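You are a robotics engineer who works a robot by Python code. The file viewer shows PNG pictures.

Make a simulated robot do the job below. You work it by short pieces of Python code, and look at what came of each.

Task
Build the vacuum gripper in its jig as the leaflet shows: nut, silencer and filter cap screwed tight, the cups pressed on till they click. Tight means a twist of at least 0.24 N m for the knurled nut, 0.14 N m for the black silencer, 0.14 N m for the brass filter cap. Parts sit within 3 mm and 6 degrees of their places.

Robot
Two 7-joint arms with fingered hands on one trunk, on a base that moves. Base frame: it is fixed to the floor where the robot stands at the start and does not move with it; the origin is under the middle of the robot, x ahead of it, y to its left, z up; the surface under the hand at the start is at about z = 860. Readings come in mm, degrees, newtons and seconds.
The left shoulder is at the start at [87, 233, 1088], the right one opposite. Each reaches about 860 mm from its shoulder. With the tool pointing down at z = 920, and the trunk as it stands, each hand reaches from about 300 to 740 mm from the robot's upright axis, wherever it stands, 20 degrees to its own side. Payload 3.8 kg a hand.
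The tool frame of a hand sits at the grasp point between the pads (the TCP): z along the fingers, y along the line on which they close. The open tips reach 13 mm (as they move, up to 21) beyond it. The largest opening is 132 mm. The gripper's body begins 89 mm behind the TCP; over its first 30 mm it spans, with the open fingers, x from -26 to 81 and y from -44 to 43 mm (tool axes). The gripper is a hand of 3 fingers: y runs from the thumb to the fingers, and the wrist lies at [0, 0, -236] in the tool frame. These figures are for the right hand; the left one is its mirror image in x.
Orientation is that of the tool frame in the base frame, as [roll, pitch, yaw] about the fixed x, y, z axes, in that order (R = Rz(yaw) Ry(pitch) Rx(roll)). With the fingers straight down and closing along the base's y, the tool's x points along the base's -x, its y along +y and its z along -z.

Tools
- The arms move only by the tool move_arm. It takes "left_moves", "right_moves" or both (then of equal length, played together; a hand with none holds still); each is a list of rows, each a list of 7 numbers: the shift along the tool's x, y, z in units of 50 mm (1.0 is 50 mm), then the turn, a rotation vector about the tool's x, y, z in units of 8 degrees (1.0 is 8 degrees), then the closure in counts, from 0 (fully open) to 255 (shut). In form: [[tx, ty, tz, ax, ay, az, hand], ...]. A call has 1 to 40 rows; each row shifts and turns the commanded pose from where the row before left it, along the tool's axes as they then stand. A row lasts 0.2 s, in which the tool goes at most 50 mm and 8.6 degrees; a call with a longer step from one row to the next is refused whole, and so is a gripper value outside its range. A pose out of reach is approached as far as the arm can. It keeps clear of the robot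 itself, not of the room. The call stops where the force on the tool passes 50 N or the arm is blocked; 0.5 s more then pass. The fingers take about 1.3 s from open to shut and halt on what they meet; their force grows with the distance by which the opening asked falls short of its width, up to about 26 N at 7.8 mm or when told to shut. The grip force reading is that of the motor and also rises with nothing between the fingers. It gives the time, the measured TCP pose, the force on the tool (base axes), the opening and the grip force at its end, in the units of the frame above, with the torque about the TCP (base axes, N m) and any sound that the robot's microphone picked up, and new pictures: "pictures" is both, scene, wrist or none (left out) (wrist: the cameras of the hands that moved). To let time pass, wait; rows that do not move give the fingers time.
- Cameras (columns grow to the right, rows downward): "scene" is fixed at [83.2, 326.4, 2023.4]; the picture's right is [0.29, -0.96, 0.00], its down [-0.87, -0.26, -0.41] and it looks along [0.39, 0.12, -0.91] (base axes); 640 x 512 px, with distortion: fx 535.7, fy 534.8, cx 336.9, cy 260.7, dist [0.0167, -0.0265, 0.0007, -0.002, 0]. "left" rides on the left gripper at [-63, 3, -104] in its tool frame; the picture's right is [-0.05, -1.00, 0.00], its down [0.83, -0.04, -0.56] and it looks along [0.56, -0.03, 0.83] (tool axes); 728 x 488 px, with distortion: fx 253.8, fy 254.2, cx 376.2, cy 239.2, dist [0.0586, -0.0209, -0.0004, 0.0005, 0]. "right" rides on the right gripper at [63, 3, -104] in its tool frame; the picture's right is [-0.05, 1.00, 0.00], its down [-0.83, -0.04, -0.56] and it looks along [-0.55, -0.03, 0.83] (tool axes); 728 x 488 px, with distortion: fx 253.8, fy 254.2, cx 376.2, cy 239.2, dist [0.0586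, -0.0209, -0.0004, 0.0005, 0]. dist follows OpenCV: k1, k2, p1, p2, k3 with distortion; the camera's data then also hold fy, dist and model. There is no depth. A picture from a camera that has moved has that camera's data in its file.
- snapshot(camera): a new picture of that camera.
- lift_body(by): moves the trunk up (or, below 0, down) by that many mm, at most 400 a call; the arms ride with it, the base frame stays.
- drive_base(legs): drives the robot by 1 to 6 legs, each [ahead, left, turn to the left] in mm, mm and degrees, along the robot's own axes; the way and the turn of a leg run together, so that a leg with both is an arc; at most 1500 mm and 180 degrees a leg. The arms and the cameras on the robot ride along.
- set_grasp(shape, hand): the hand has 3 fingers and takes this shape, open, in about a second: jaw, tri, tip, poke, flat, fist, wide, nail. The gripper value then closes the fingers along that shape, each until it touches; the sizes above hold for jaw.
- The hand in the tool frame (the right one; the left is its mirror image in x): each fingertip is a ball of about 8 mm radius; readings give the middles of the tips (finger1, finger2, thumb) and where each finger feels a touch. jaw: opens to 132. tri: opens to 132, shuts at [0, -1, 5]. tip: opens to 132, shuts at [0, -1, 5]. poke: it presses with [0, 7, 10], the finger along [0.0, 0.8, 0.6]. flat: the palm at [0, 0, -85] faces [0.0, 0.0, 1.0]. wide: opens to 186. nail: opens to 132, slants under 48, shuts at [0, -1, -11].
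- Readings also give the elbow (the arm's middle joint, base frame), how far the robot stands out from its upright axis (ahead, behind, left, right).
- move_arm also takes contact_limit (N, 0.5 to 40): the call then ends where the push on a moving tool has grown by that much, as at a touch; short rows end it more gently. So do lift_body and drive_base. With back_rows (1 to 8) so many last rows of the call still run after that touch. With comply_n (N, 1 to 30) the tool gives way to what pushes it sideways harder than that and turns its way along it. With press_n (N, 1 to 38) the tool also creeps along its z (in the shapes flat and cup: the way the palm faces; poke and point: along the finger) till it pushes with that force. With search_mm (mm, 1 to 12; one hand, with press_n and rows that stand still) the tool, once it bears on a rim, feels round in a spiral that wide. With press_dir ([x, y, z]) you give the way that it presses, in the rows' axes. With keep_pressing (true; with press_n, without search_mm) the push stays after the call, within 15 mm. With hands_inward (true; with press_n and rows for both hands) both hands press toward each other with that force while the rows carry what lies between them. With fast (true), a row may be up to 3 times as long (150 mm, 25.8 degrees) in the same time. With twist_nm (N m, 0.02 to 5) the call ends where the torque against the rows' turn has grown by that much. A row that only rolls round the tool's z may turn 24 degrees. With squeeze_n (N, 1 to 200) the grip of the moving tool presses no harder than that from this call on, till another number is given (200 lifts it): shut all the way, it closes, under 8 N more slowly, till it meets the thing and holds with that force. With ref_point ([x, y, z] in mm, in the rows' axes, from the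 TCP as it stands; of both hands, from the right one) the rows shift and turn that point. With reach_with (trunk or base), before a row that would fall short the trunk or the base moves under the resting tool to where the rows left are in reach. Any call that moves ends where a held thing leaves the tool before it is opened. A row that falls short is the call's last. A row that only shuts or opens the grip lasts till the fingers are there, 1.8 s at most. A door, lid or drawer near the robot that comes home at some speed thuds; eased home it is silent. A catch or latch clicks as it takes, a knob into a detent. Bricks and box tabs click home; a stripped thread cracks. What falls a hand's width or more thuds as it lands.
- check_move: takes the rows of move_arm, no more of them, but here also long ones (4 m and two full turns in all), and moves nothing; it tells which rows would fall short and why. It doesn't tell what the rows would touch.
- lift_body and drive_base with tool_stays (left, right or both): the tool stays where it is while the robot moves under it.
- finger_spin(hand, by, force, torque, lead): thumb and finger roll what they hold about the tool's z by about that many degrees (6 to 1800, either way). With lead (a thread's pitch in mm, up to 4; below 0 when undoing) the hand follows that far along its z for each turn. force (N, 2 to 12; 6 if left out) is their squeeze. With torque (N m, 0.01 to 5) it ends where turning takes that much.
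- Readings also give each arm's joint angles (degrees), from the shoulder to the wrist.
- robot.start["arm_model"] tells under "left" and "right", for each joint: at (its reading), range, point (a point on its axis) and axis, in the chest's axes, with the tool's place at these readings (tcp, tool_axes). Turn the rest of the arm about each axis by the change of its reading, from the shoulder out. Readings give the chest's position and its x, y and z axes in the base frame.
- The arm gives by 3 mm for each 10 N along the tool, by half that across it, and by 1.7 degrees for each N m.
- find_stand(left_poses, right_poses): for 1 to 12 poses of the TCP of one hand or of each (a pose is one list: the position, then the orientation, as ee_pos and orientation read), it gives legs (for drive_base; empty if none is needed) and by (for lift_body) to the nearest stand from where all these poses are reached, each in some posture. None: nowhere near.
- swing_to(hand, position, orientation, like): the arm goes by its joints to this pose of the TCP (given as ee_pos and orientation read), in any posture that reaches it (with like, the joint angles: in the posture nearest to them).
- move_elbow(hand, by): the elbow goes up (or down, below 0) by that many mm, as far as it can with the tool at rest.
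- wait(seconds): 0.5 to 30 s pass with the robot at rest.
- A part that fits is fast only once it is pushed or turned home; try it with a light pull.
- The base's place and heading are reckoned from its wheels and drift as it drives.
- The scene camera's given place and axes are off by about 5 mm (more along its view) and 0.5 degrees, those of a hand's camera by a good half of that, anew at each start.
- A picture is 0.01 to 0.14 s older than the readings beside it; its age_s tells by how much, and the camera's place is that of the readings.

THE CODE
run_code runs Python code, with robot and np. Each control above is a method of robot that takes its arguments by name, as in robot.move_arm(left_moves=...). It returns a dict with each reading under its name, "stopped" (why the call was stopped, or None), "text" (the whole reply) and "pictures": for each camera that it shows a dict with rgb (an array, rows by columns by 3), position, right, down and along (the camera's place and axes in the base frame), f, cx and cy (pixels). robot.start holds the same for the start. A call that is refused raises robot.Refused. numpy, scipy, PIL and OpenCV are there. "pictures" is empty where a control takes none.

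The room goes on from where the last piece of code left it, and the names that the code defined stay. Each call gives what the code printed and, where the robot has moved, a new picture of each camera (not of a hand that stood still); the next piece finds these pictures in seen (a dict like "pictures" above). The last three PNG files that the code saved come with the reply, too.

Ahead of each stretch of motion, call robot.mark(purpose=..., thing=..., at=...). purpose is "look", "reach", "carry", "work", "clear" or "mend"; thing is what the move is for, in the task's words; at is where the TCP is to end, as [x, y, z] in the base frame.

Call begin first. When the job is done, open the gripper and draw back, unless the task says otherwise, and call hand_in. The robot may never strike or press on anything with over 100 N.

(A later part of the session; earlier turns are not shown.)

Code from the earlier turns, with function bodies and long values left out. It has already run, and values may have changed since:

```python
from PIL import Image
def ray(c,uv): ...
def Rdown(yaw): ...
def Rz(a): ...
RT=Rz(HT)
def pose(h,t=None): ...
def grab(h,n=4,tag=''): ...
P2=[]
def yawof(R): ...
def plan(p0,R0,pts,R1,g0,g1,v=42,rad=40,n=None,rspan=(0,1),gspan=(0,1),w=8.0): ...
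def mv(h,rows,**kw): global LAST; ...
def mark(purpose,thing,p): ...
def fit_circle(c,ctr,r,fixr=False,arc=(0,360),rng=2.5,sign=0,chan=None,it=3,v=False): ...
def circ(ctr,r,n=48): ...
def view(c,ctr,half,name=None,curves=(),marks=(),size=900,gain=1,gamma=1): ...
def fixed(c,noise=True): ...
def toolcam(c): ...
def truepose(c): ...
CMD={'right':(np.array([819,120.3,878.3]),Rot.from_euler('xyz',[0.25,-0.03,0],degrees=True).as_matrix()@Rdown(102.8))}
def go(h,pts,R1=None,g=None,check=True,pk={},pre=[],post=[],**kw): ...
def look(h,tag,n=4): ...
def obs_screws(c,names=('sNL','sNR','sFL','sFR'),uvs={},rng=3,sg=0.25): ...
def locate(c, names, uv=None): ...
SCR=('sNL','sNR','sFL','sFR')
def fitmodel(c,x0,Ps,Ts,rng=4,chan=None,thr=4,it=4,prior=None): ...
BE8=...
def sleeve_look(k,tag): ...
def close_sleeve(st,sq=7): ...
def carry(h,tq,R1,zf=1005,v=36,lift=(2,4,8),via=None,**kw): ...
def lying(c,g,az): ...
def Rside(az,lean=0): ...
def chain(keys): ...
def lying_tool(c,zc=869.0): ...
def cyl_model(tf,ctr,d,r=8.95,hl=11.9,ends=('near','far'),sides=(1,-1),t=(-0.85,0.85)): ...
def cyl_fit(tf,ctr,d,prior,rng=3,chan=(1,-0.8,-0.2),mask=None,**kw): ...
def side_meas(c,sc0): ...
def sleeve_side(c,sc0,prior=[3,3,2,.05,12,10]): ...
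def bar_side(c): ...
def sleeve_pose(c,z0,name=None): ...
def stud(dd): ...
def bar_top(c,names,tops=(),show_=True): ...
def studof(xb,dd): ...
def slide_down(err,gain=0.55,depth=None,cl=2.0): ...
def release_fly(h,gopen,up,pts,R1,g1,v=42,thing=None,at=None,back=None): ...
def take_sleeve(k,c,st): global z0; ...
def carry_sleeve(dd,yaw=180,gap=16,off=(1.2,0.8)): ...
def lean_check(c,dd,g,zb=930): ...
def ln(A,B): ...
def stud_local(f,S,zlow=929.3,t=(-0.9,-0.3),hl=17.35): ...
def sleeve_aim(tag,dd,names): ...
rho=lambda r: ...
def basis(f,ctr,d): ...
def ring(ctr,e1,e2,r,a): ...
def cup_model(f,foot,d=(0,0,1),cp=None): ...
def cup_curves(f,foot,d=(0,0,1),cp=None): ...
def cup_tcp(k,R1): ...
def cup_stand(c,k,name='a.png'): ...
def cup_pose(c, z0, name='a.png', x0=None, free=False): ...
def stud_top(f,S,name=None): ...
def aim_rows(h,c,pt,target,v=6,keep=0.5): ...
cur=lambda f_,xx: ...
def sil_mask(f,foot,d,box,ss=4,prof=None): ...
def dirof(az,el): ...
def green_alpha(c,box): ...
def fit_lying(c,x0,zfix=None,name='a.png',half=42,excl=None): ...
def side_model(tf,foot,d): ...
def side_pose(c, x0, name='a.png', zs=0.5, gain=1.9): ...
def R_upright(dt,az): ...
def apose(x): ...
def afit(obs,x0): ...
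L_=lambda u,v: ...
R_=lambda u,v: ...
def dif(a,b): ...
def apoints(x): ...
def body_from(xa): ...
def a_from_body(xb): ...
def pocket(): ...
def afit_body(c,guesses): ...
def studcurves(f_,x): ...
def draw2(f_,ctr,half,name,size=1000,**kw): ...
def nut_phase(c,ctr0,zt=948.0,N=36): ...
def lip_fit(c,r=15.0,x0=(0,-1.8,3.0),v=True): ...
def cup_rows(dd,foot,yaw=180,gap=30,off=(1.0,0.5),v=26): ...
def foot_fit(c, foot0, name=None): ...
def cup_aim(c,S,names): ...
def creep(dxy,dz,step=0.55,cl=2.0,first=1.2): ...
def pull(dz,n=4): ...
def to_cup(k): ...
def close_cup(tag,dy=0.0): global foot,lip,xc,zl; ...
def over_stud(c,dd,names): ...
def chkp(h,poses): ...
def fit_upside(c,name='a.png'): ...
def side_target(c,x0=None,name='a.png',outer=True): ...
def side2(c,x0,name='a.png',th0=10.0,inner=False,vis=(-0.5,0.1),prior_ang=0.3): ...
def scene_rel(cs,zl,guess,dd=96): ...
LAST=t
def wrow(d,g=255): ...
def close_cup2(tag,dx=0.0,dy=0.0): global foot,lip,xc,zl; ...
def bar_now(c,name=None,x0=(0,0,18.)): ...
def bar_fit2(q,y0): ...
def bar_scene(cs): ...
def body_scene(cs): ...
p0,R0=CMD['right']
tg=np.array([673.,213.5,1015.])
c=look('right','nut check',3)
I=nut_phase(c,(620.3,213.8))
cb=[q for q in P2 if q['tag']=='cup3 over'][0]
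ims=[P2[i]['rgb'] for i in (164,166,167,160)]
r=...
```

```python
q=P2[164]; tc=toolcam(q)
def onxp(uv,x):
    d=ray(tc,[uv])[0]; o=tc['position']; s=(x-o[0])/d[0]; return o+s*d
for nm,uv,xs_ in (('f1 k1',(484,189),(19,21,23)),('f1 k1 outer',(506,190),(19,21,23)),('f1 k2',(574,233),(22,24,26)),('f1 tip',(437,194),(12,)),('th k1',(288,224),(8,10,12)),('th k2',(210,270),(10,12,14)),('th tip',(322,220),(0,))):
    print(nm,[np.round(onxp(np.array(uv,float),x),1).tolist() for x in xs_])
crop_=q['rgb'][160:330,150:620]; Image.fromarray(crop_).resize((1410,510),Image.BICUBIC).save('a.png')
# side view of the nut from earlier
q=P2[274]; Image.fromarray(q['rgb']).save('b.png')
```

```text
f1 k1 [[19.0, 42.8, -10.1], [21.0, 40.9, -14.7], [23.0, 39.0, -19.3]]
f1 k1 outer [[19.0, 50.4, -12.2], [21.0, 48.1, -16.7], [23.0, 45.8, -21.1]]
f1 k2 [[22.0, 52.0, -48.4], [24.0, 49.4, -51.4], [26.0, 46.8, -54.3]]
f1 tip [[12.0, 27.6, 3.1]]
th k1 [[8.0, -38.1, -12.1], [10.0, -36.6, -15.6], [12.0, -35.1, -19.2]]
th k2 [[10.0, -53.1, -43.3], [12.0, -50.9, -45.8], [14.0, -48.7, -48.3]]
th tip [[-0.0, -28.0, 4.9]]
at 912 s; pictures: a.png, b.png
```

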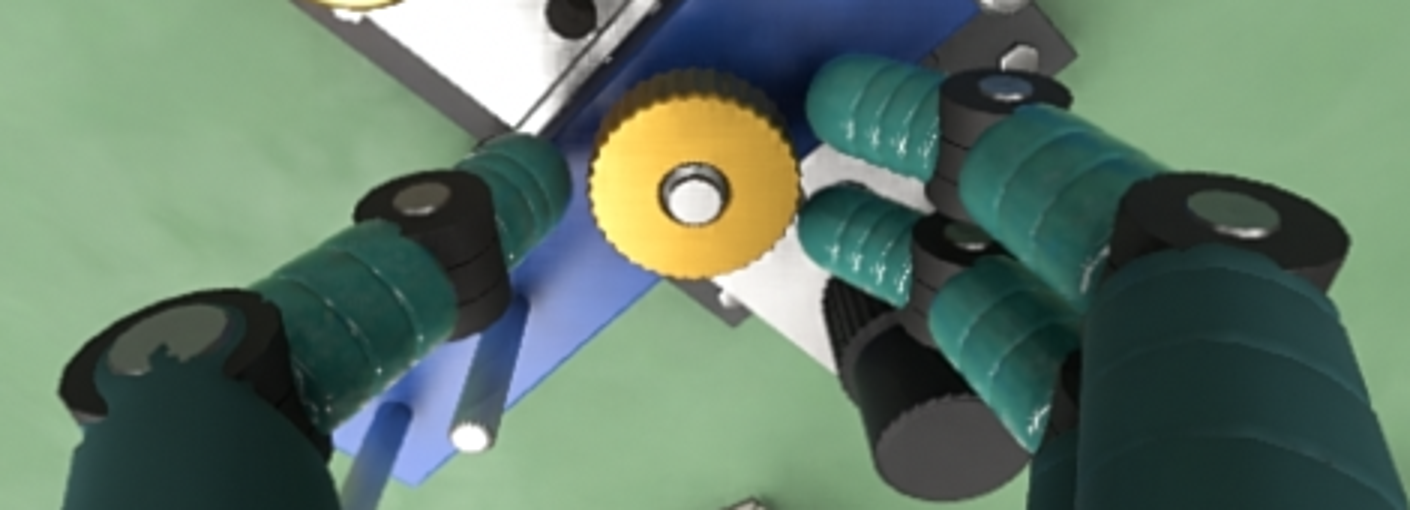

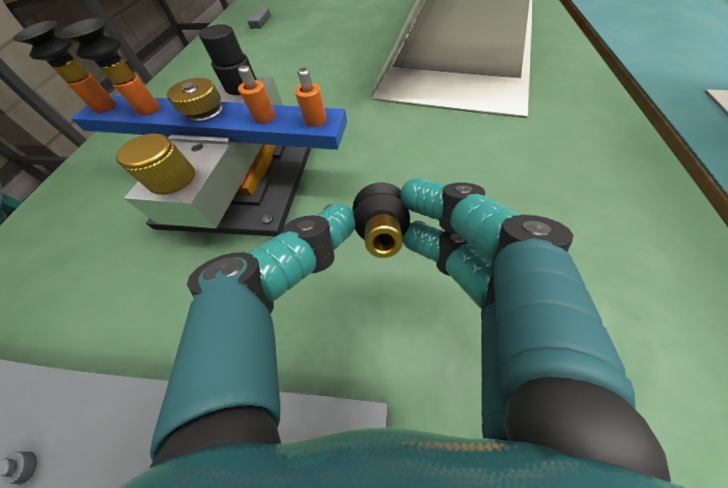

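```python
NUT=np.array([620.3,214.1,948.]); R1=Rdown(198); REF=np.array([0,1.8,0.])
tg=NUT-R1@REF; tg[2]=972
robot.mark(purpose='mend',thing='knurled nut',at=[float(x) for x in np.round(RT@np.r_[tg[:2],947],1)])
t=go('right',[np.array([630,tg[1]+0.8,1010.]),tg+[0.5,0.8,0]],R1,g=176,pk=dict(v=18,rad=22,rspan=(0.1,0.7),gspan=(0.5,1.0)))
def nut_tool(c,name='a.png'):
    f=fixed(c); p,R=truepose(c)
    o=fit_circle(f,[620.3,214.1,948.],16.55,rng=5,it=5); o=fit_circle(f,o[0],16.55,rng=1.5,it=3)
    nt=R.T@(o[0]-p); print('nut',np.round(o[0],2),'r %.2f'%o[1],'tool',np.round(nt,2))
    if name: view(f,o[0],(110,70),name,curves=[circ(o[0],o[1])],size=1100)
    return nt
c=look('right','nut hover',3); nt=nut_tool(c); _=nut_phase(c,(620.3,214.1)); print(bar_fit2(c,3))
```

```text
right p [618.34 211.74 971.1 ] yaw 198.0 tilt [-0.28  0.22] F [-0.52  0.56 -0.6 ] M [-0.01 -0.02 -0.02] w 40.7 gf 0.0 stop: None
   > right joints allow a turn about the tool's z of: [190.0, -150.0]
   tips [[11.9, 28.2, 4.3], [-11.7, 29.7, 4.7], [0.7, -29.3, 4.1]] q [94.5, 29.3, -65.6, 90.5, 87.7, -96.3, -18.4]
look nut hover [618.97 211.7  971.37] 198.02 [-0.31  0.18] vs cmd [-2.39 -1.48 -0.63] [0.18 0.31 0.02]
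nut [619.17 214.71 948.  ] r 16.52 tool [-1.22  2.69 23.38]
a.png origin (273, 133) scale 5
nut hover [619.2 214.7 948. ] r 16.52 best N 36 amp 0.03 phase 6.89 695
(array([ 0.35,  3.13, 17.99]), np.float64(0.09533896516242624), np.int64(108))
at 914 s; pictures: scene, right, a.png
```

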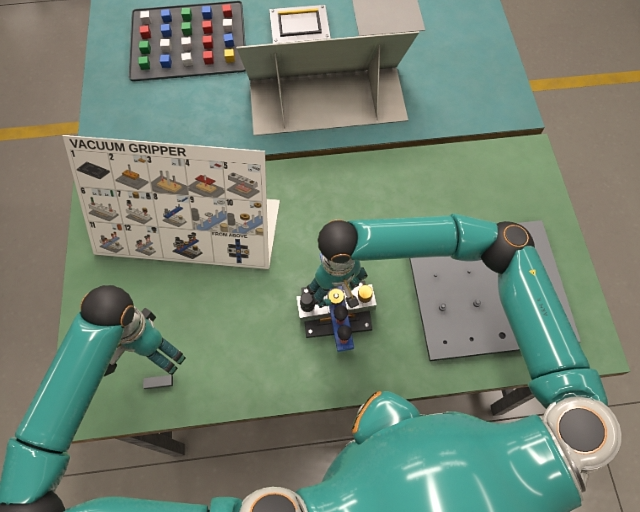

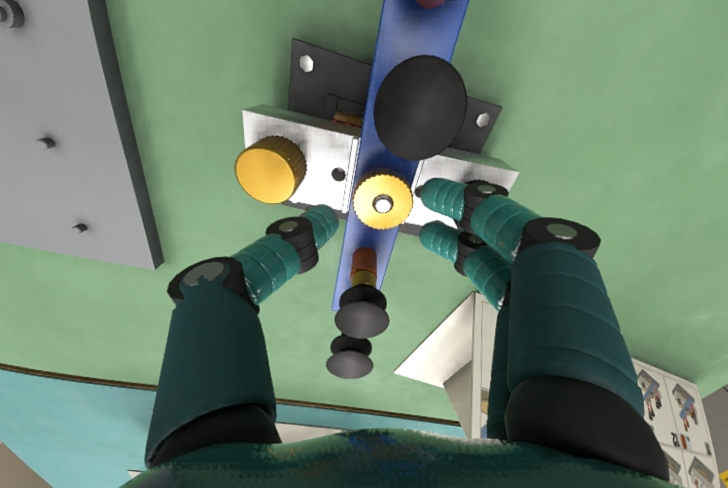

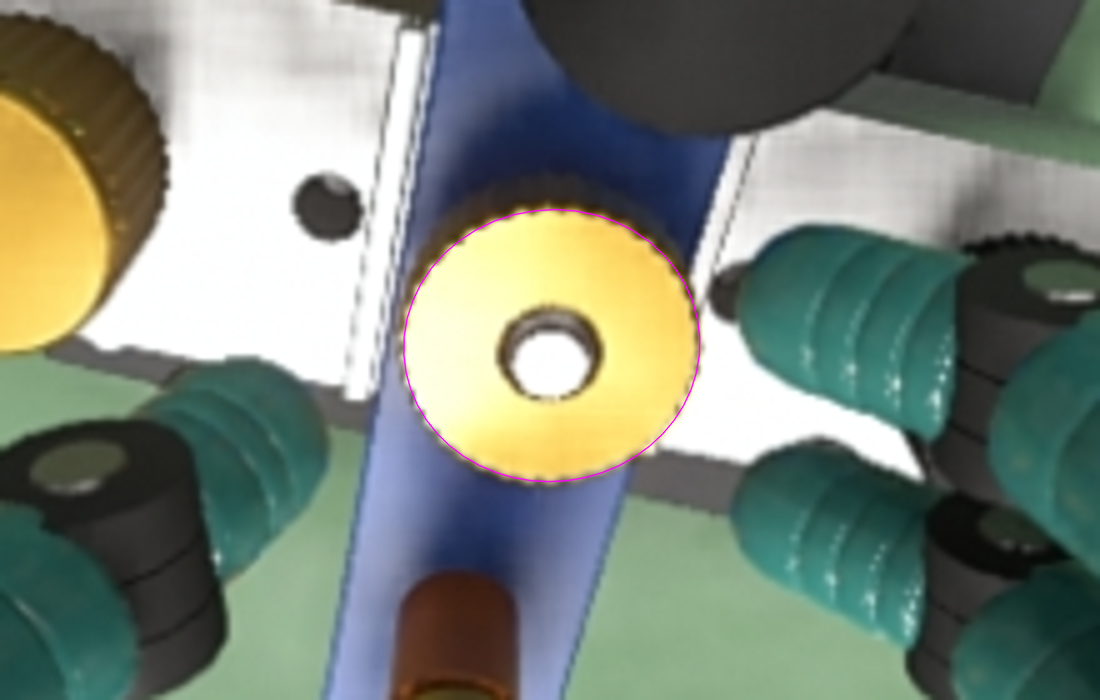

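```python
p,R=truepose(c); Nw=p+R@nt
rows,pe=aim_rows('right',c,np.array([0,1.8,-1.2]),Nw,v=7,keep=0.4); print(pe-CMD['right'][0])
t=mv('right',rows,contact_limit=2.5); CMD['right']=pose('right') if t['stopped'] else (pe,CMD['right'][1])
c=look('right','nut at',3); nt=nut_tool(c); _=nut_phase(c,(620.3,214.1)); print(bar_fit2(c,3))
```

```text
[ -0.2    0.71 -24.83]
right p [618.09 210.21 947.6 ] yaw 198.0 tilt [-0.31  0.32] F [ 0.34 -0.7  -0.4 ] M [-0.    0.02 -0.02] w 40.6 gf 0.2 stop: stopped in row 6 (right hand): the force on the tool changed by as much as was asked; the commanded pose now lies on the row's line, as far along as the tool got
   > right_touch: [-, [-14.5, 50.8, -12.1], -]
   > right joints allow a turn about the tool's z of: [190.0, -150.0]
   > stopped in row 6 (right hand): the force on the tool changed by as much as was asked; the commanded pose now lies on the row's line, as far along as the tool got
   tips [[11.9, 28.2, 4.3], [-12.1, 27.3, 5.5], [0.7, -29.3, 4.1]] q [92.3, 28.9, -66.8, 91.0, 85.6, -94.6, -18.3]
look nut at [618.52 210.39 947.41] 198.05 [-0.35  0.3 ] vs cmd [ 0.44  0.18 -0.19] [-0.02  0.04  0.05]
nut [619.29 214.09 948.  ] r 16.37 tool [-1.87  3.29 -0.58]
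a.png origin (275, 156) scale 5
nut at [619.3 214.1 948. ] r 16.37 best N 36 amp 0.04 phase 6.94 677
(array([-0.13,  3.21, 17.91]), np.float64(0.0981134444366203), np.int64(107))
at 916 s; pictures: scene, right, a.png
```

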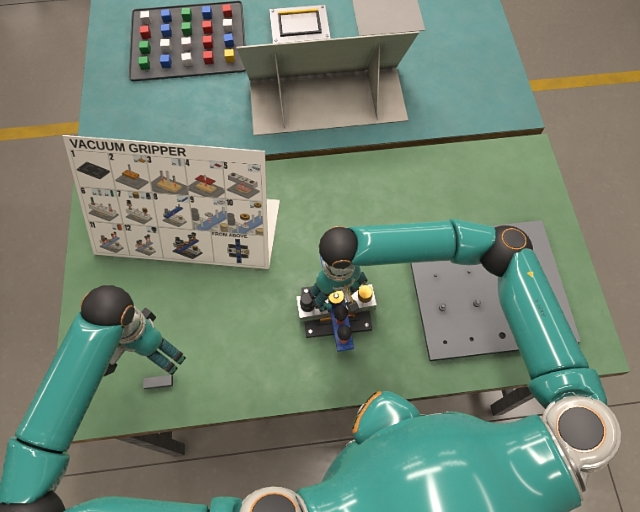

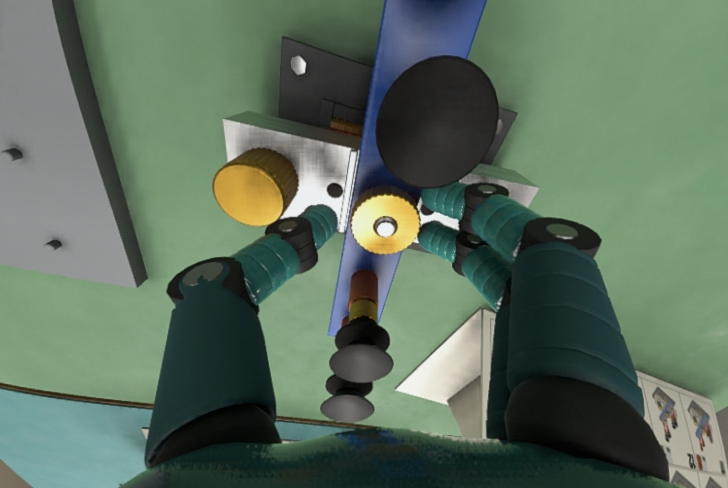

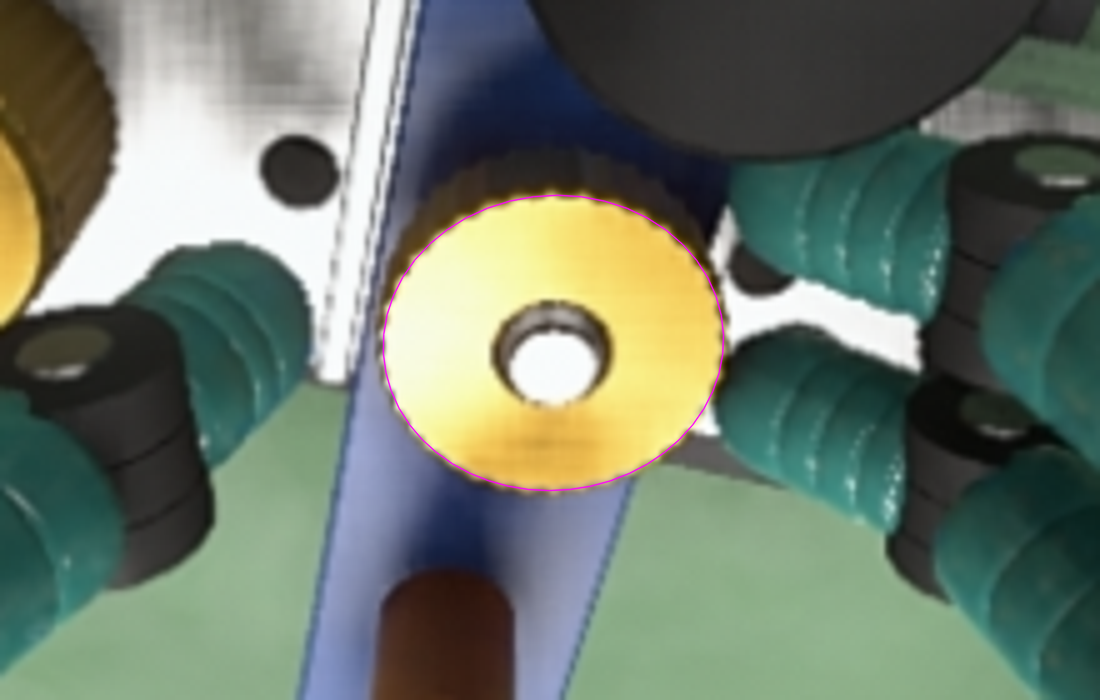

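```python
rows=[[-0.9/50,0,0,0,0,0,184],[-0.8/50,0.6/50,0,0,0,0,188],[0,0.7/50,0.4/50,0,0,0,192],[0,0,0,0,0,0,255],[0,0,0,0,0,0,255],[0,0,0,0,0,0,255]]
t=mv('right',rows,squeeze_n=6); CMD['right']=pose('right')
print('mean',np.round(RT.T@np.array(t['right_mean force']),2),t['right_moment'])
c=look('right','nut pinched',3); nt=nut_tool(c); _=nut_phase(c,(620.3,214.1)); print(bar_fit2(c,3))
```

```text
right p [621.47 213.84 947.2 ] yaw 198.1 tilt [-0.38  0.19] F [1.11 0.27 0.4 ] M [0.   0.01 0.  ] w 27.5 gf 6.1 stop: None
   > right_touch: [[7.6, 15.9, 4.8], [-8.9, 14.7, 5.2], [0.6, -14.9, 4.3]]
   > right joints allow a turn about the tool's z of: [190.0, -150.0]
   tips [[12.6, 21.0, 4.6], [-11.6, 21.0, 4.6], [0.5, -21.8, 3.6]] q [92.4, 28.4, -66.9, 90.1, 85.5, -94.5, -18.7]
mean [0.79 0.39 0.06] [0.0, 0.01, 0.0]
look nut pinched [621.28 213.62 947.45] 198.02 [-0.29  0.19] vs cmd [-0.19 -0.22  0.25] [ 0.   -0.09 -0.08]
nut [620.54 214.53 948.  ] r 16.43 tool [ 0.43  1.1  -0.55]
a.png origin (270, 152) scale 5
nut pinched [620.5 214.5 948. ] r 16.44 best N 36 amp 0.05 phase 6.94 600
(array([ 0.22,  3.19, 18.01]), np.float64(0.09691346692972144), np.int64(103))
at 918 s; pictures: scene, right, a.png
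```

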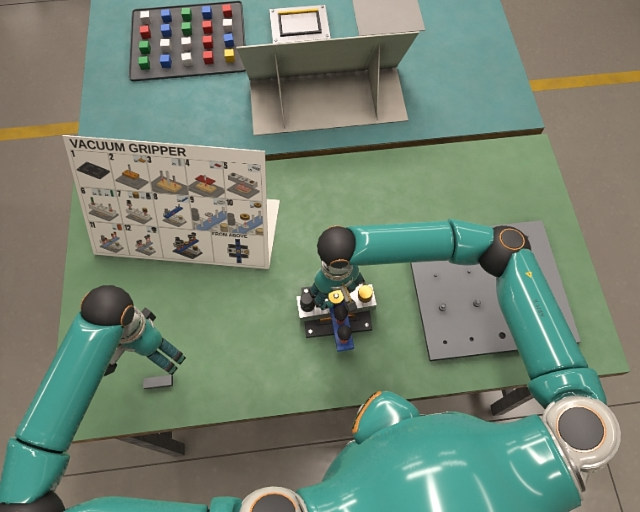

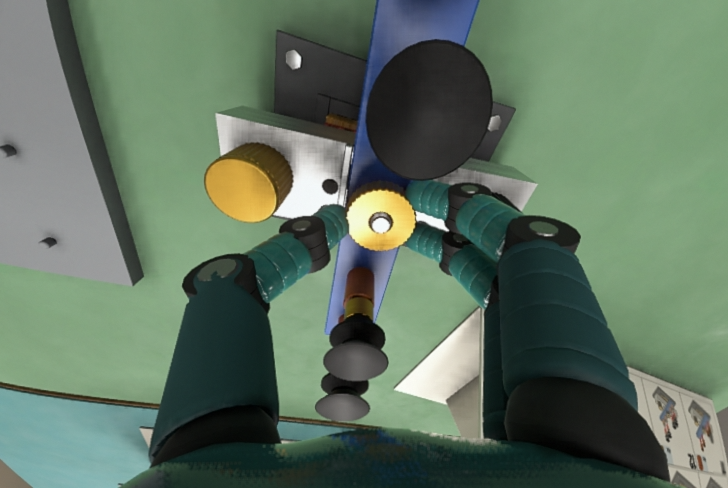

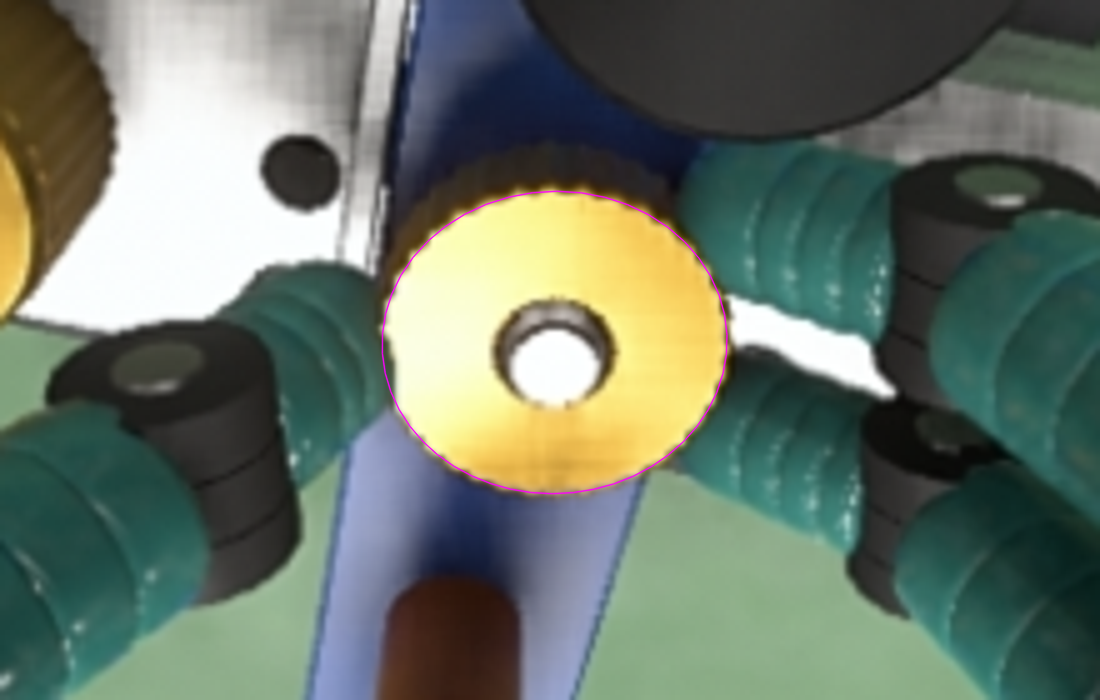

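```python
def nut_step(deg,n,twist,tag,pre=0,**kw):
    global LAST,c
    rows=[[0,0,0,0,0,0,255]]*pre+[[0,0,0,0,0,deg/n/8,255]]*n+[[0,0,0,0,0,0,255]]*2
    t=mv('right',rows,ref_point=[0.3,1.3,0],twist_nm=twist,**kw); CMD['right']=pose('right')
    print('M',t['right_moment'],'mean F',np.round(RT.T@np.array(t.get('right_mean force',t['right_ft_force'])),2),[l for l in t['text'].split('\n') if 'heard' in l])
    c=look('right',tag,3); nt=nut_tool(c); _=nut_phase(c,(620.3,214.1)); print('bar',bar_fit2(c,1))
    r=fitmodel(fixed(c),[619.8,213.7,917,0,0,92],*BE8,rng=5,it=6,prior=[3,3,2,2,2,3]); print('body',np.round(r[0],2),r[1:])
    return t
t=nut_step(6,4,0.3,'nut re1',pre=2,squeeze_n=22)
```

```text
right p [621.3 213.7 947.3] yaw 192.5 tilt [-0.14  0.17] F [ 0.06  0.63 -2.1 ] M [ 0.04 -0.01  0.25] w 26.5 gf 21.9 stop: None
   > right_touch: [[7.8, 15.7, 4.3], [-9.2, 14.8, 5.3], [0.8, -15.1, 2.8]]
   > right joints allow a turn about the tool's z of: [190.0, -160.0]
   tips [[12.1, 20.2, 4.4], [-12.3, 19.8, 5.4], [0.4, -20.8, 2.9]] q [92.3, 28.3, -66.7, 90.2, 85.2, -94.8, -12.9]
M [0.04, 0.01, 0.25] mean F [-0.4   0.15  0.14] []
look nut re1 [621.21 213.86 947.58] 192.40 [-0.17  0.16] vs cmd [-0.09  0.17  0.28] [-0.01  0.03 -0.1 ]
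nut [620.66 214.84 948.  ] r 16.45 tool [ 0.33  1.07 -0.42]
a.png origin (270, 152) scale 5
nut re1 [620.7 214.8 948. ] r 16.44 best N 36 amp 0.03 phase 4.57 634
bar (array([ 0.65,  1.84, 18.05]), np.float64(0.09782022659665723), np.int64(98))
body [620.32 214.02 918.23   1.49   0.94  91.76] (np.float64(0.20509895680973503), np.int64(57))
at 921 s; pictures: scene, right, a.png
```

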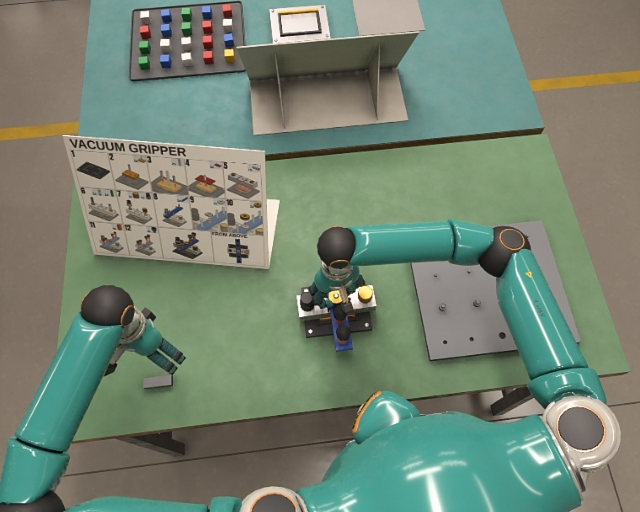

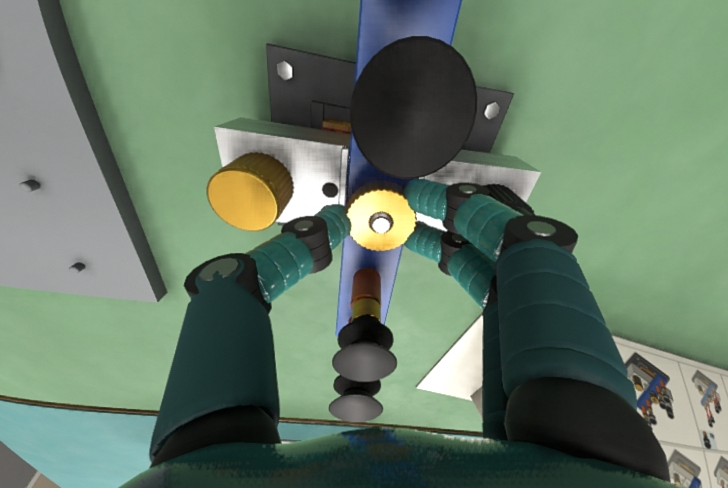

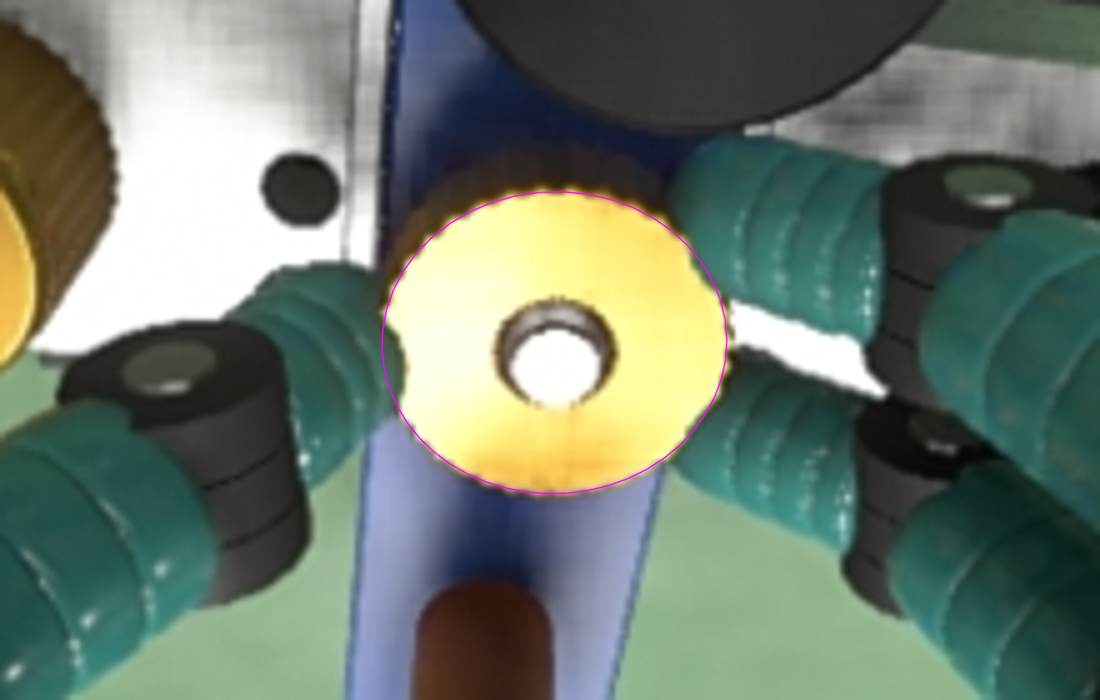

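```python
print(LAST['clock'], LAST['right_moment'], LAST['right_grip_force'], pose('right')[0], yawof(pose('right')[1]), [q['tag'] for q in P2[-3:]])
c=look('right','nut re1 b',3); _=nut_phase(c,(620.3,214.1)); print('bar',bar_fit2(c,1))
cs=grab('scene',6,'nut re1 s'); bar_scene(cs); body_scene(cs)
```

```text
921.3 [0.04, 0.01, 0.25] 21.9 [621.3 213.7 947.3] 192.5 ['nut at', 'nut pinched', 'nut re1']
look nut re1 b [621.21 213.86 947.58] 192.40 [-0.17  0.16] vs cmd [-0.09  0.17  0.28] [-0.01  0.03 -0.1 ]
nut re1 b [620.7 214.8 948. ] r 16.43 best N 36 amp 0.03 phase 4.66 632
bar (array([ 0.65,  1.84, 18.04]), np.float64(0.09824370756832004), np.int64(96))
scene bar U 212.29 yaw 1.26 hw 18.64 res 0.11 n 77
nut re1 s body D 620.96 yaw 1.80 hw 26.10 res 0.10 n 61
at 921 s; pictures: none, as the robot has not moved
```

```python
t=nut_step(3.5,3,0.15,'nut re2')
```

```text
right p [621.38 213.88 947.4 ] yaw 189.1 tilt [-0.3  -0.05] F [-0.3  -3.59 -2.  ] M [0.03 0.03 0.31] w 26.2 gf 22.2 stop: None
   > right_touch: [[8.2, 16.1, 4.4], [-10.5, 15.7, 5.5], [1.0, -16.4, 4.1]]
   > right joints allow a turn about the tool's z of: [180.0, -160.0]
   tips [[12.1, 20.2, 4.4], [-12.3, 19.8, 5.4], [0.1, -20.8, 3.9]] q [92.3, 28.1, -66.6, 89.8, 85.3, -95.1, -9.7]
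M [0.02, 0.04, 0.31] mean F [-1.34 -2.25 -3.11] []
look nut re2 [621.71 213.91 947.61] 189.02 [-0.35 -0.02] vs cmd [0.33 0.04 0.21] [ 0.03  0.05 -0.08]
nut [621.01 214.79 948.  ] r 16.41 tool [ 0.55  0.98 -0.38]
a.png origin (270, 152) scale 5
nut re2 [621.  214.8 948. ] r 16.41 best N 36 amp 0.03 phase 1.81 661
bar (array([ 0.54,  1.69, 18.  ]), np.float64(0.09783584397023669), np.int64(91))
body [620.68 213.49 919.29  -0.07   0.98  91.57] (np.float64(0.17077289257519762), np.int64(52))
at 922 s; pictures: scene, right, a.png
```

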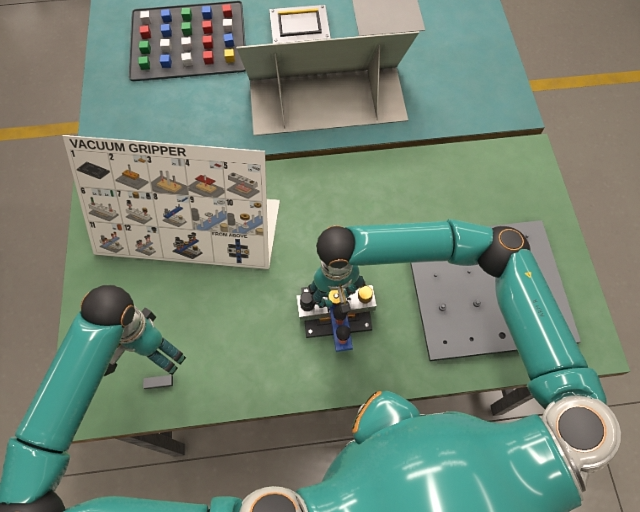

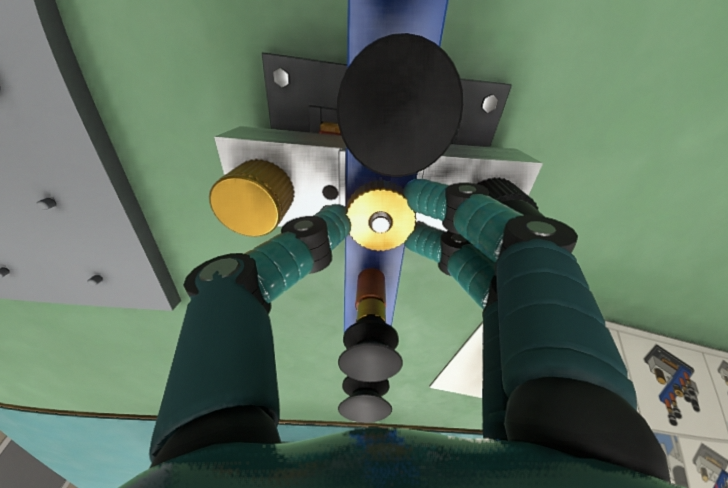

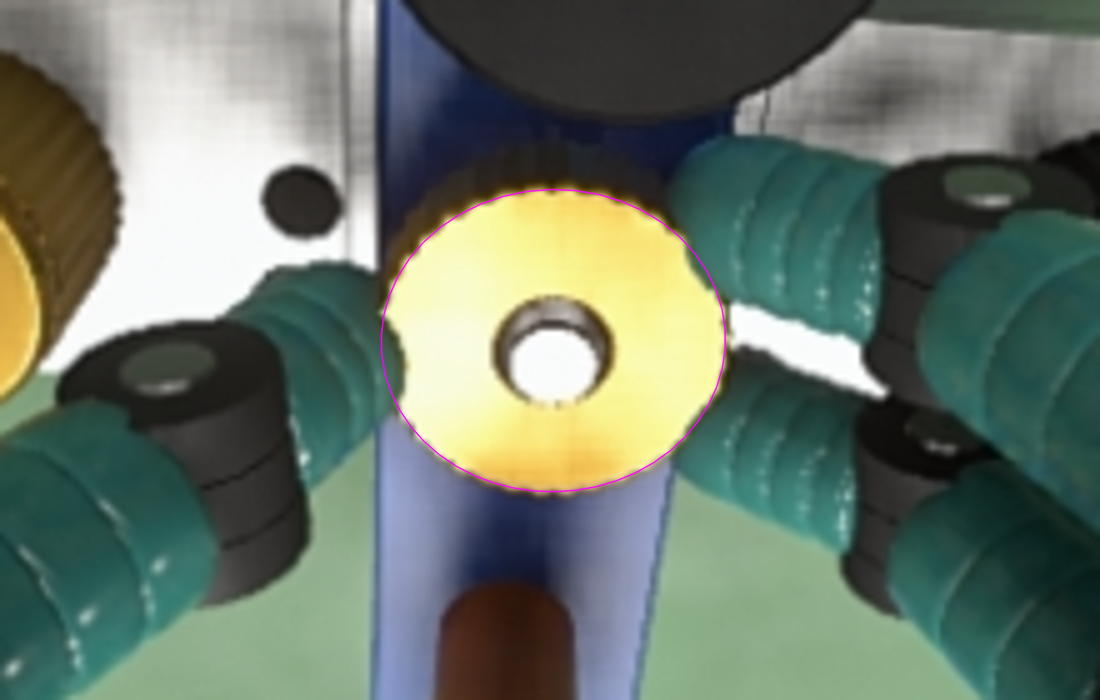

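```python
t=nut_step(2.2,2,0.12,'nut re3')
```

```text
right p [621.29 213.92 947.2 ] yaw 186.7 tilt [ 0.12 -0.19] F [-0.81 -3.03 -0.7 ] M [ 0.03 -0.    0.32] w 26.5 gf 21.6 stop: None
   > right_touch: [[7.8, 15.7, 4.7], [-10.3, 15.4, 4.8], [0.9, -16.5, 3.9]]
   > right joints allow a turn about the tool's z of: [180.0, -160.0]
   tips [[12.1, 20.2, 4.4], [-12.3, 19.8, 5.4], [0.1, -20.8, 3.9]] q [92.3, 28.0, -66.7, 89.9, 84.9, -95.2, -7.2]
M [0.03, 0.01, 0.32] mean F [-0.86 -2.92 -1.  ] []
look nut re3 [621.3  213.94 947.26] 186.68 [ 0.09 -0.18] vs cmd [0.01 0.02 0.06] [ 0.01  0.03 -0.02]
nut [620.57 214.75 948.  ] r 16.37 tool [ 0.64  0.89 -0.75]
a.png origin (270, 152) scale 5
nut re3 [620.6 214.8 948. ] r 16.36 best N 36 amp 0.04 phase 9.88 671
bar (array([ 0.54,  1.66, 17.97]), np.float64(0.09832342535575497), np.int64(90))
body [621.44 213.58 916.18  -3.18  -1.71  92.25] (np.float64(0.16741160762372476), np.int64(50))
at 923 s; pictures: scene, a.png
```

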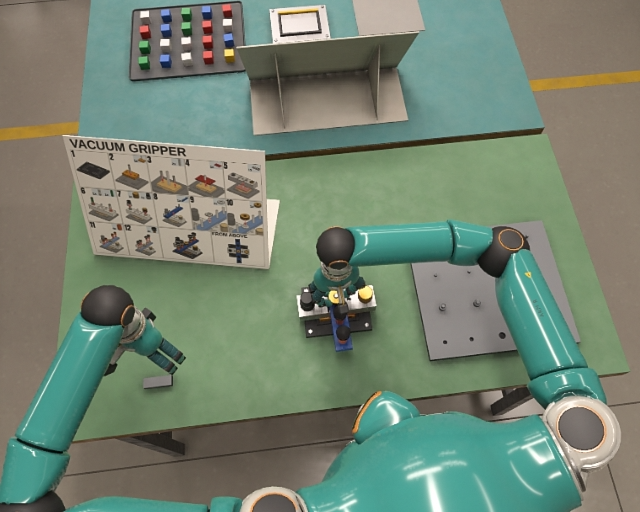

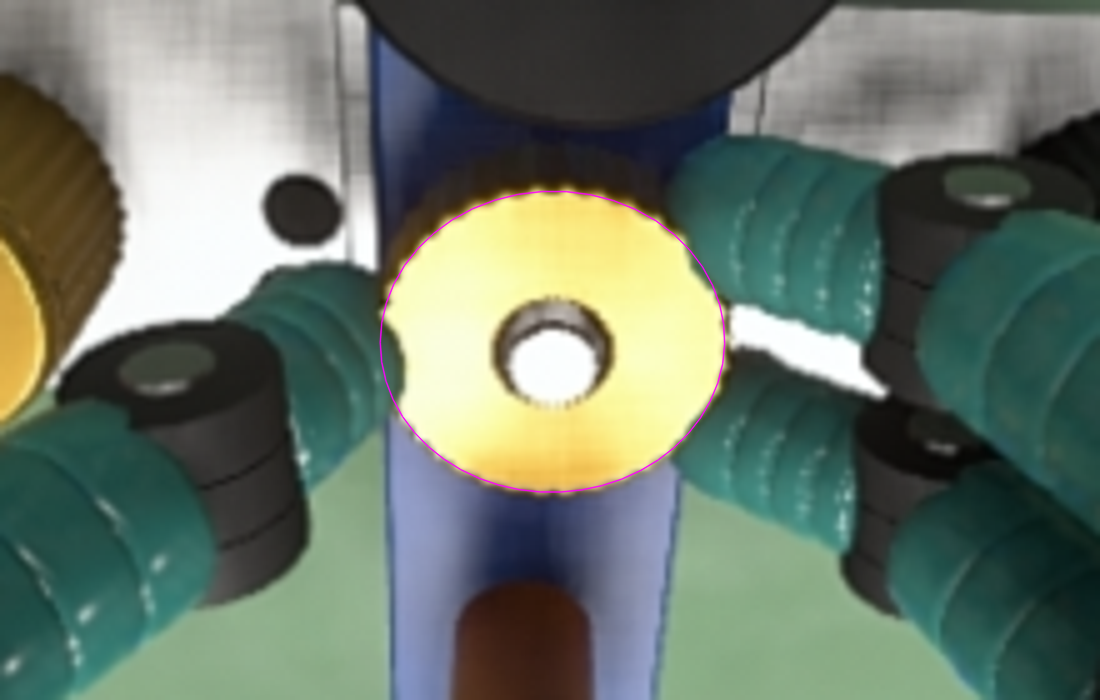

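```python
p0,R0=CMD['right']; R1=Rdown(180)
tg=np.array([719.5,212.0,927.5])
robot.mark(purpose='mend',thing='cross bar',at=[float(x) for x in np.round(RT@tg,1)])
pre=[[0,-0.7/50,0,0,0,-1.5/8,196],[0,-0.3/50,0,0,0,0,187],[0,0,-5/50,0,0,0,187],[0,0,-12/50,0,0,0,187]]
pm=p0+R0@np.array([0,-1,-17.]); Rm=Rz(1.5)@R0
rows=pre+plan(pm,Rm,[np.array([624,pm[1],1012.]),np.array([715,213,1012.]),tg+[0,0,62]],R1,187,156,v=20,rad=22,rspan=(0.2,0.7),gspan=(0.12,0.6))
ck=robot.check_move(right_moves=rows)['text']; print(len(rows),ck[:40])
t=mv('right',rows); CMD['right']=pose('right') if t['stopped'] else (tg+[0,0,62],R1)
c=look('right','bar end hover',3); obs_screws(c,('sFL','sFR'),rng=3); locate(c,SCR); print('bar',bar_fit2(c,1.5)); print(truepose(c)[0])
cs=grab('scene',6,'after nut s'); bar_scene(cs); body_scene(cs)
```

```text
14 every row is in reach
right fingertips a
right p [720.85 210.29 991.9 ] yaw 179.6 tilt [-0.6  0.1] F [0.2  0.46 0.9 ] M [ 0.02 -0.03 -0.01] w 50.2 gf 0.0 stop: None
   > right joints allow a turn about the tool's z of: [190.0, -150.0]
   tips [[10.9, 33.0, 5.4], [-11.9, 32.6, 5.1], [-0.1, -34.2, 3.7]] q [98.1, 24.4, -63.7, 63.5, 85.9, -98.0, -21.2]
look bar end hover [720.16 210.27 992.04] 179.53 [-0.6   0.15] vs cmd [ 0.66 -1.73  2.54] [ 0.14  0.6  -0.47]
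bar end hover sFL [ 0.24 -0.33  0.  ] r 4.76 rms 0.16
bar end hover sFR [ 0.35 -0.28  0.  ] r 4.77 rms 0.10
n [-0.23  0.22  0.06  0.02  0.02 -0.02] res [ 0.13  0.18 -0.02 -0.27]
bar (array([-0.07,  1.67, 18.09]), np.float64(0.100305376744942), np.int64(56))
[719.9  210.5  992.08]
scene bar U 213.23 yaw 1.91 hw 18.58 res 0.18 n 101
after nut s body D 620.20 yaw 1.79 hw 25.28 res 0.10 n 68
at 927 s; pictures: scene, right
```

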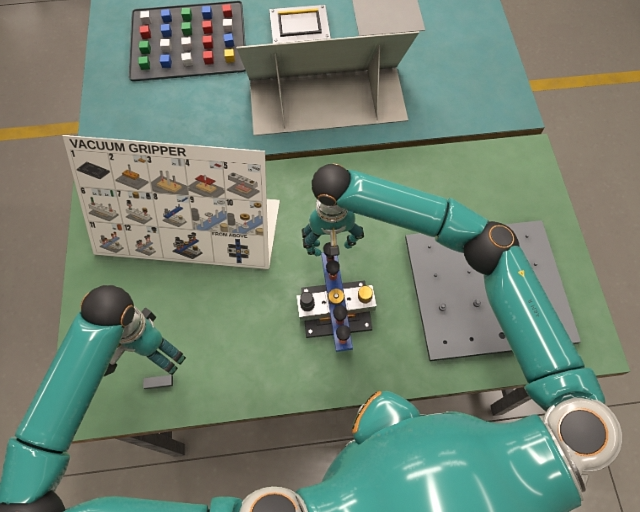

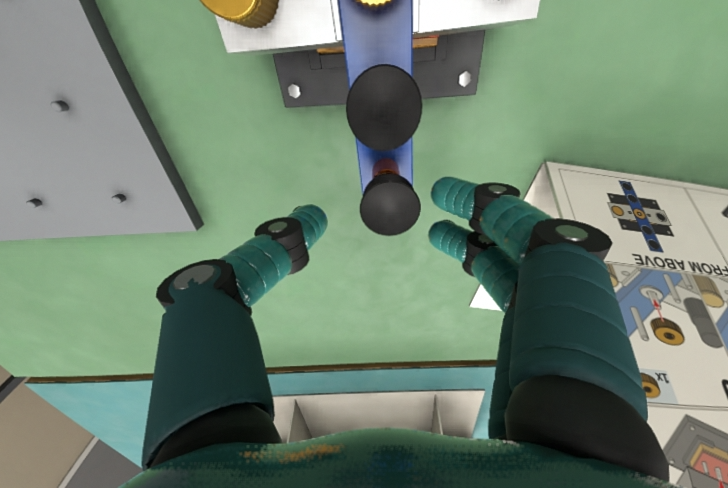

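```python
p0,R0=CMD['right']
t=go('right',[p0+[0,3.2,-20],p0+[0,3.2,-62]],R0,g=156,pk=dict(v=14,rad=10),contact_limit=2.5)
c=look('right','bar end cw',3); b=bar_fit2(c,1.7); print('bar',b); p,R=truepose(c)
for tp in t['right_fingertips'][:2]:
    w=p+R@np.array(tp); dd=w[0]-620.3; print(np.round(w,1),'gap',round(w[1]-8-(213.6+b[0][0]+dd*np.tan(np.radians(b[0][1]))+18),1))
```

```text
right p [719.27 215.06 930.6 ] yaw 179.6 tilt [-0.6  0.1] F [-0.06  0.36  0.8 ] M [0.   0.01 0.  ] w 50.2 gf 0.1 stop: None
   > right joints allow a turn about the tool's z of: [190.0, -150.0]
   tips [[10.9, 33.0, 5.4], [-11.9, 32.6, 5.1], [-0.1, -34.2, 3.7]] q [93.8, 22.6, -67.4, 63.2, 83.5, -92.2, -21.2]
look bar end cw [719.28 215.16 930.41] 179.55 [-0.59  0.1 ] vs cmd [-0.22 -0.04  2.91] [ 0.1   0.59 -0.45]
bar (array([ 0.18,  1.69, 17.96]), np.float64(0.09713168285839469), np.int64(33))
[708.6 248.3 925.2] gap 5.9
[731.4 247.7 925.2] gap 4.6
at 930 s; pictures: scene, right
```

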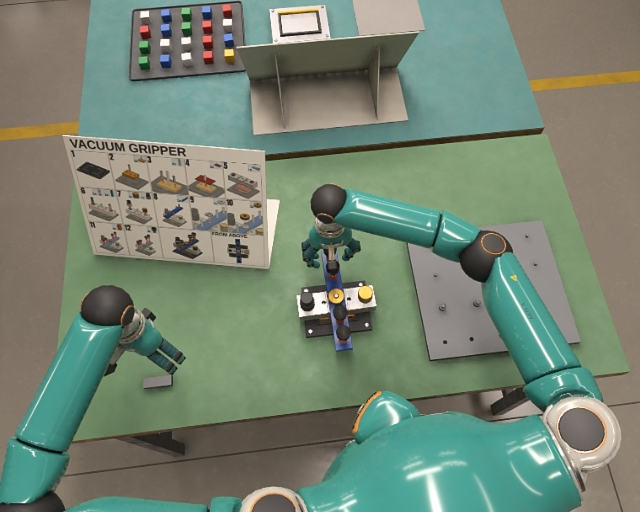

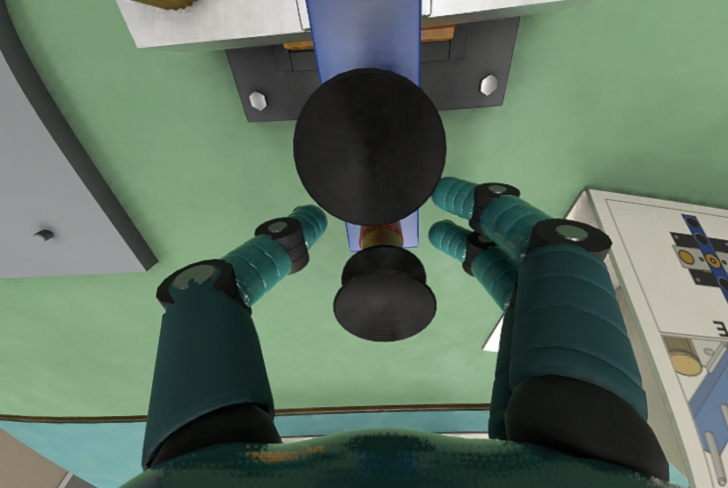

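```python
p0,R0=CMD['right']
rows=[wrow([0,-2.0,-0.5],156)]*2+[wrow([0,-0.5,0],156)]*10+[wrow([0,0,0],156)]*2
t=mv('right',rows,contact_limit=6); CMD['right']=(pose('right')[0],R0)
print([l for l in t['text'].split('\n') if 'heard' in l or 'mean' in l and 'right' in l])
c=look('right','bar cw 1',3); print(bar_fit2(c,1.5),bar_fit2(c,0))
cs=grab('scene',6,'bar cw 1s'); bar_scene(cs); body_scene(cs)
```

```text
right p [719.55 204.95 928.1 ] yaw 179.6 tilt [-0.5  0.2] F [-0.24  0.44 -0.1 ] M [ 0.01 -0.01  0.  ] w 51.0 gf 0.0 stop: None
   > right joints allow a turn about the tool's z of: [190.0, -150.0]
   tips [[11.8, 34.6, 6.4], [-12.3, 34.0, 4.7], [-0.1, -34.2, 3.7]] q [93.0, 24.3, -67.2, 65.3, 83.4, -92.2, -20.9]
['right_mean force: [-0.49, 0.96, 0.38]']
look bar cw 1 [719.82 206.44 928.88] 179.57 [-0.47  0.21] vs cmd [0.27 1.49 0.78] [ 0.21  0.47 -0.43]
(array([ 0.59,  0.43, 18.06]), np.float64(0.09808803848331199), np.int64(31)) (array([ 0.57,  0.43, 18.05]), np.float64(0.09419648362278257), np.int64(31))
scene bar U 213.06 yaw 0.29 hw 18.57 res 0.19 n 105
bar cw 1s body D 620.23 yaw 0.15 hw 25.33 res 0.09 n 68
at 940 s; pictures: scene, right
```

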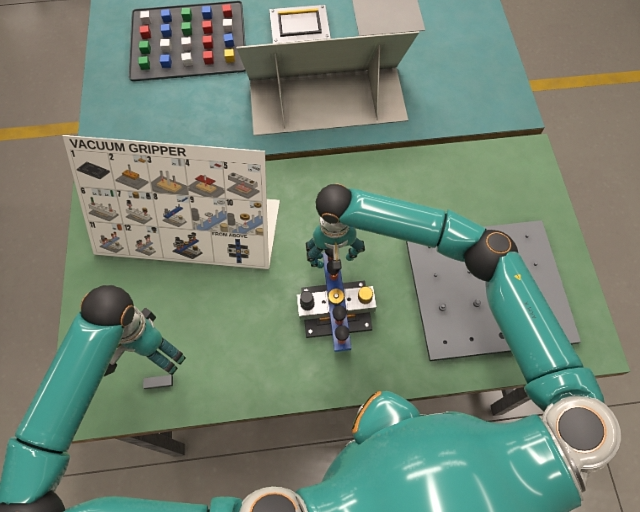

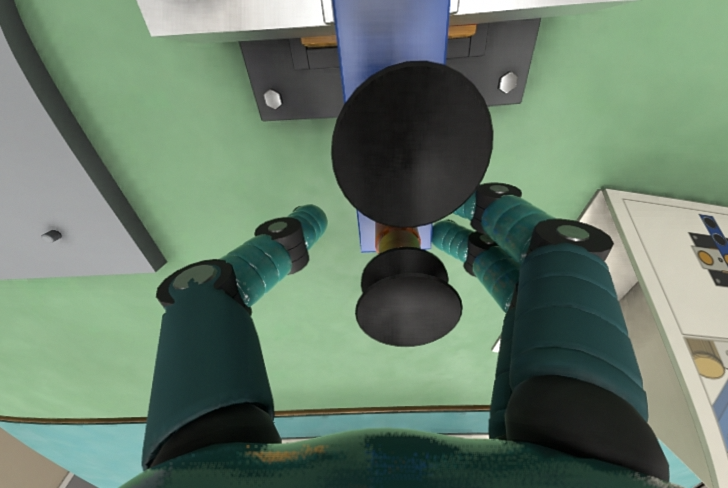

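```python
p0,R0=CMD['right']
tg=np.array([673.,213.5,1017.])
mark('clear','cross bar',tg)
t=go('right',[p0+[0,7,3],np.array([719,213.5,1006.]),tg],Rdown(180),g=156,pk=dict(v=20,rad=12))
print(t['clock'])
c=look('right','nut check 2',3); obs_screws(c,('sFL','sFR'),rng=3); locate(c,SCR)
print(bar_fit2(c,0)); I=nut_phase(c,(620.3,213.8))
r=fitmodel(fixed(c),[619.5,213.7,917,0,0,90],*BE8,rng=5,it=6,prior=[3,3,2,2,2,3]); print(np.round(r[0],2),r[1:])
cs=grab('scene',6,'nut check 2s'); bar_scene(cs); body_scene(cs)
```

```text
right p [ 674.41  214.05 1017.9 ] yaw 179.6 tilt [-0.2  0.2] F [ 0.2   0.46 -0.2 ] M [0.02 0.05 0.  ] w 51.0 gf 0.1 stop: None
   > right joints allow a turn about the tool's z of: [180.0, -160.0]
   tips [[11.8, 34.6, 6.4], [-12.3, 34.0, 4.7], [-0.1, -34.2, 3.7]] q [99.5, 27.7, -63.1, 76.1, 89.3, -99.9, -11.1]
943.4
look nut check 2 [ 675.23  215.07 1017.1 ] 179.59 [-0.17  0.21] vs cmd [2.23 1.57 0.1 ] [ 0.21  0.17 -0.41]
nut check 2 sFL [0.83 1.39 0.  ] r 4.78 rms 0.11
nut check 2 sFR [0.96 1.45 0.  ] r 4.83 rms 0.11
n [-0.63 -0.97  0.01 -0.08  0.05 -0.03] res [-0.12  0.04 -0.52 -0.34]
(array([-0.  ,  0.06, 18.14]), np.float64(0.0945961724300835), np.int64(78))
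nut check 2 [620.2 214.5 948. ] r 16.51 best N 36 amp 0.04 phase 9.74 720
[620.18 213.52 917.51  -0.45   0.03  90.11] (np.float64(0.10586769054020134), np.int64(78))
scene bar U 213.01 yaw 0.19 hw 18.50 res 0.10 n 103
nut check 2s body D 620.41 yaw 0.06 hw 25.40 res 0.10 n 68
at 943 s; pictures: scene, right
```

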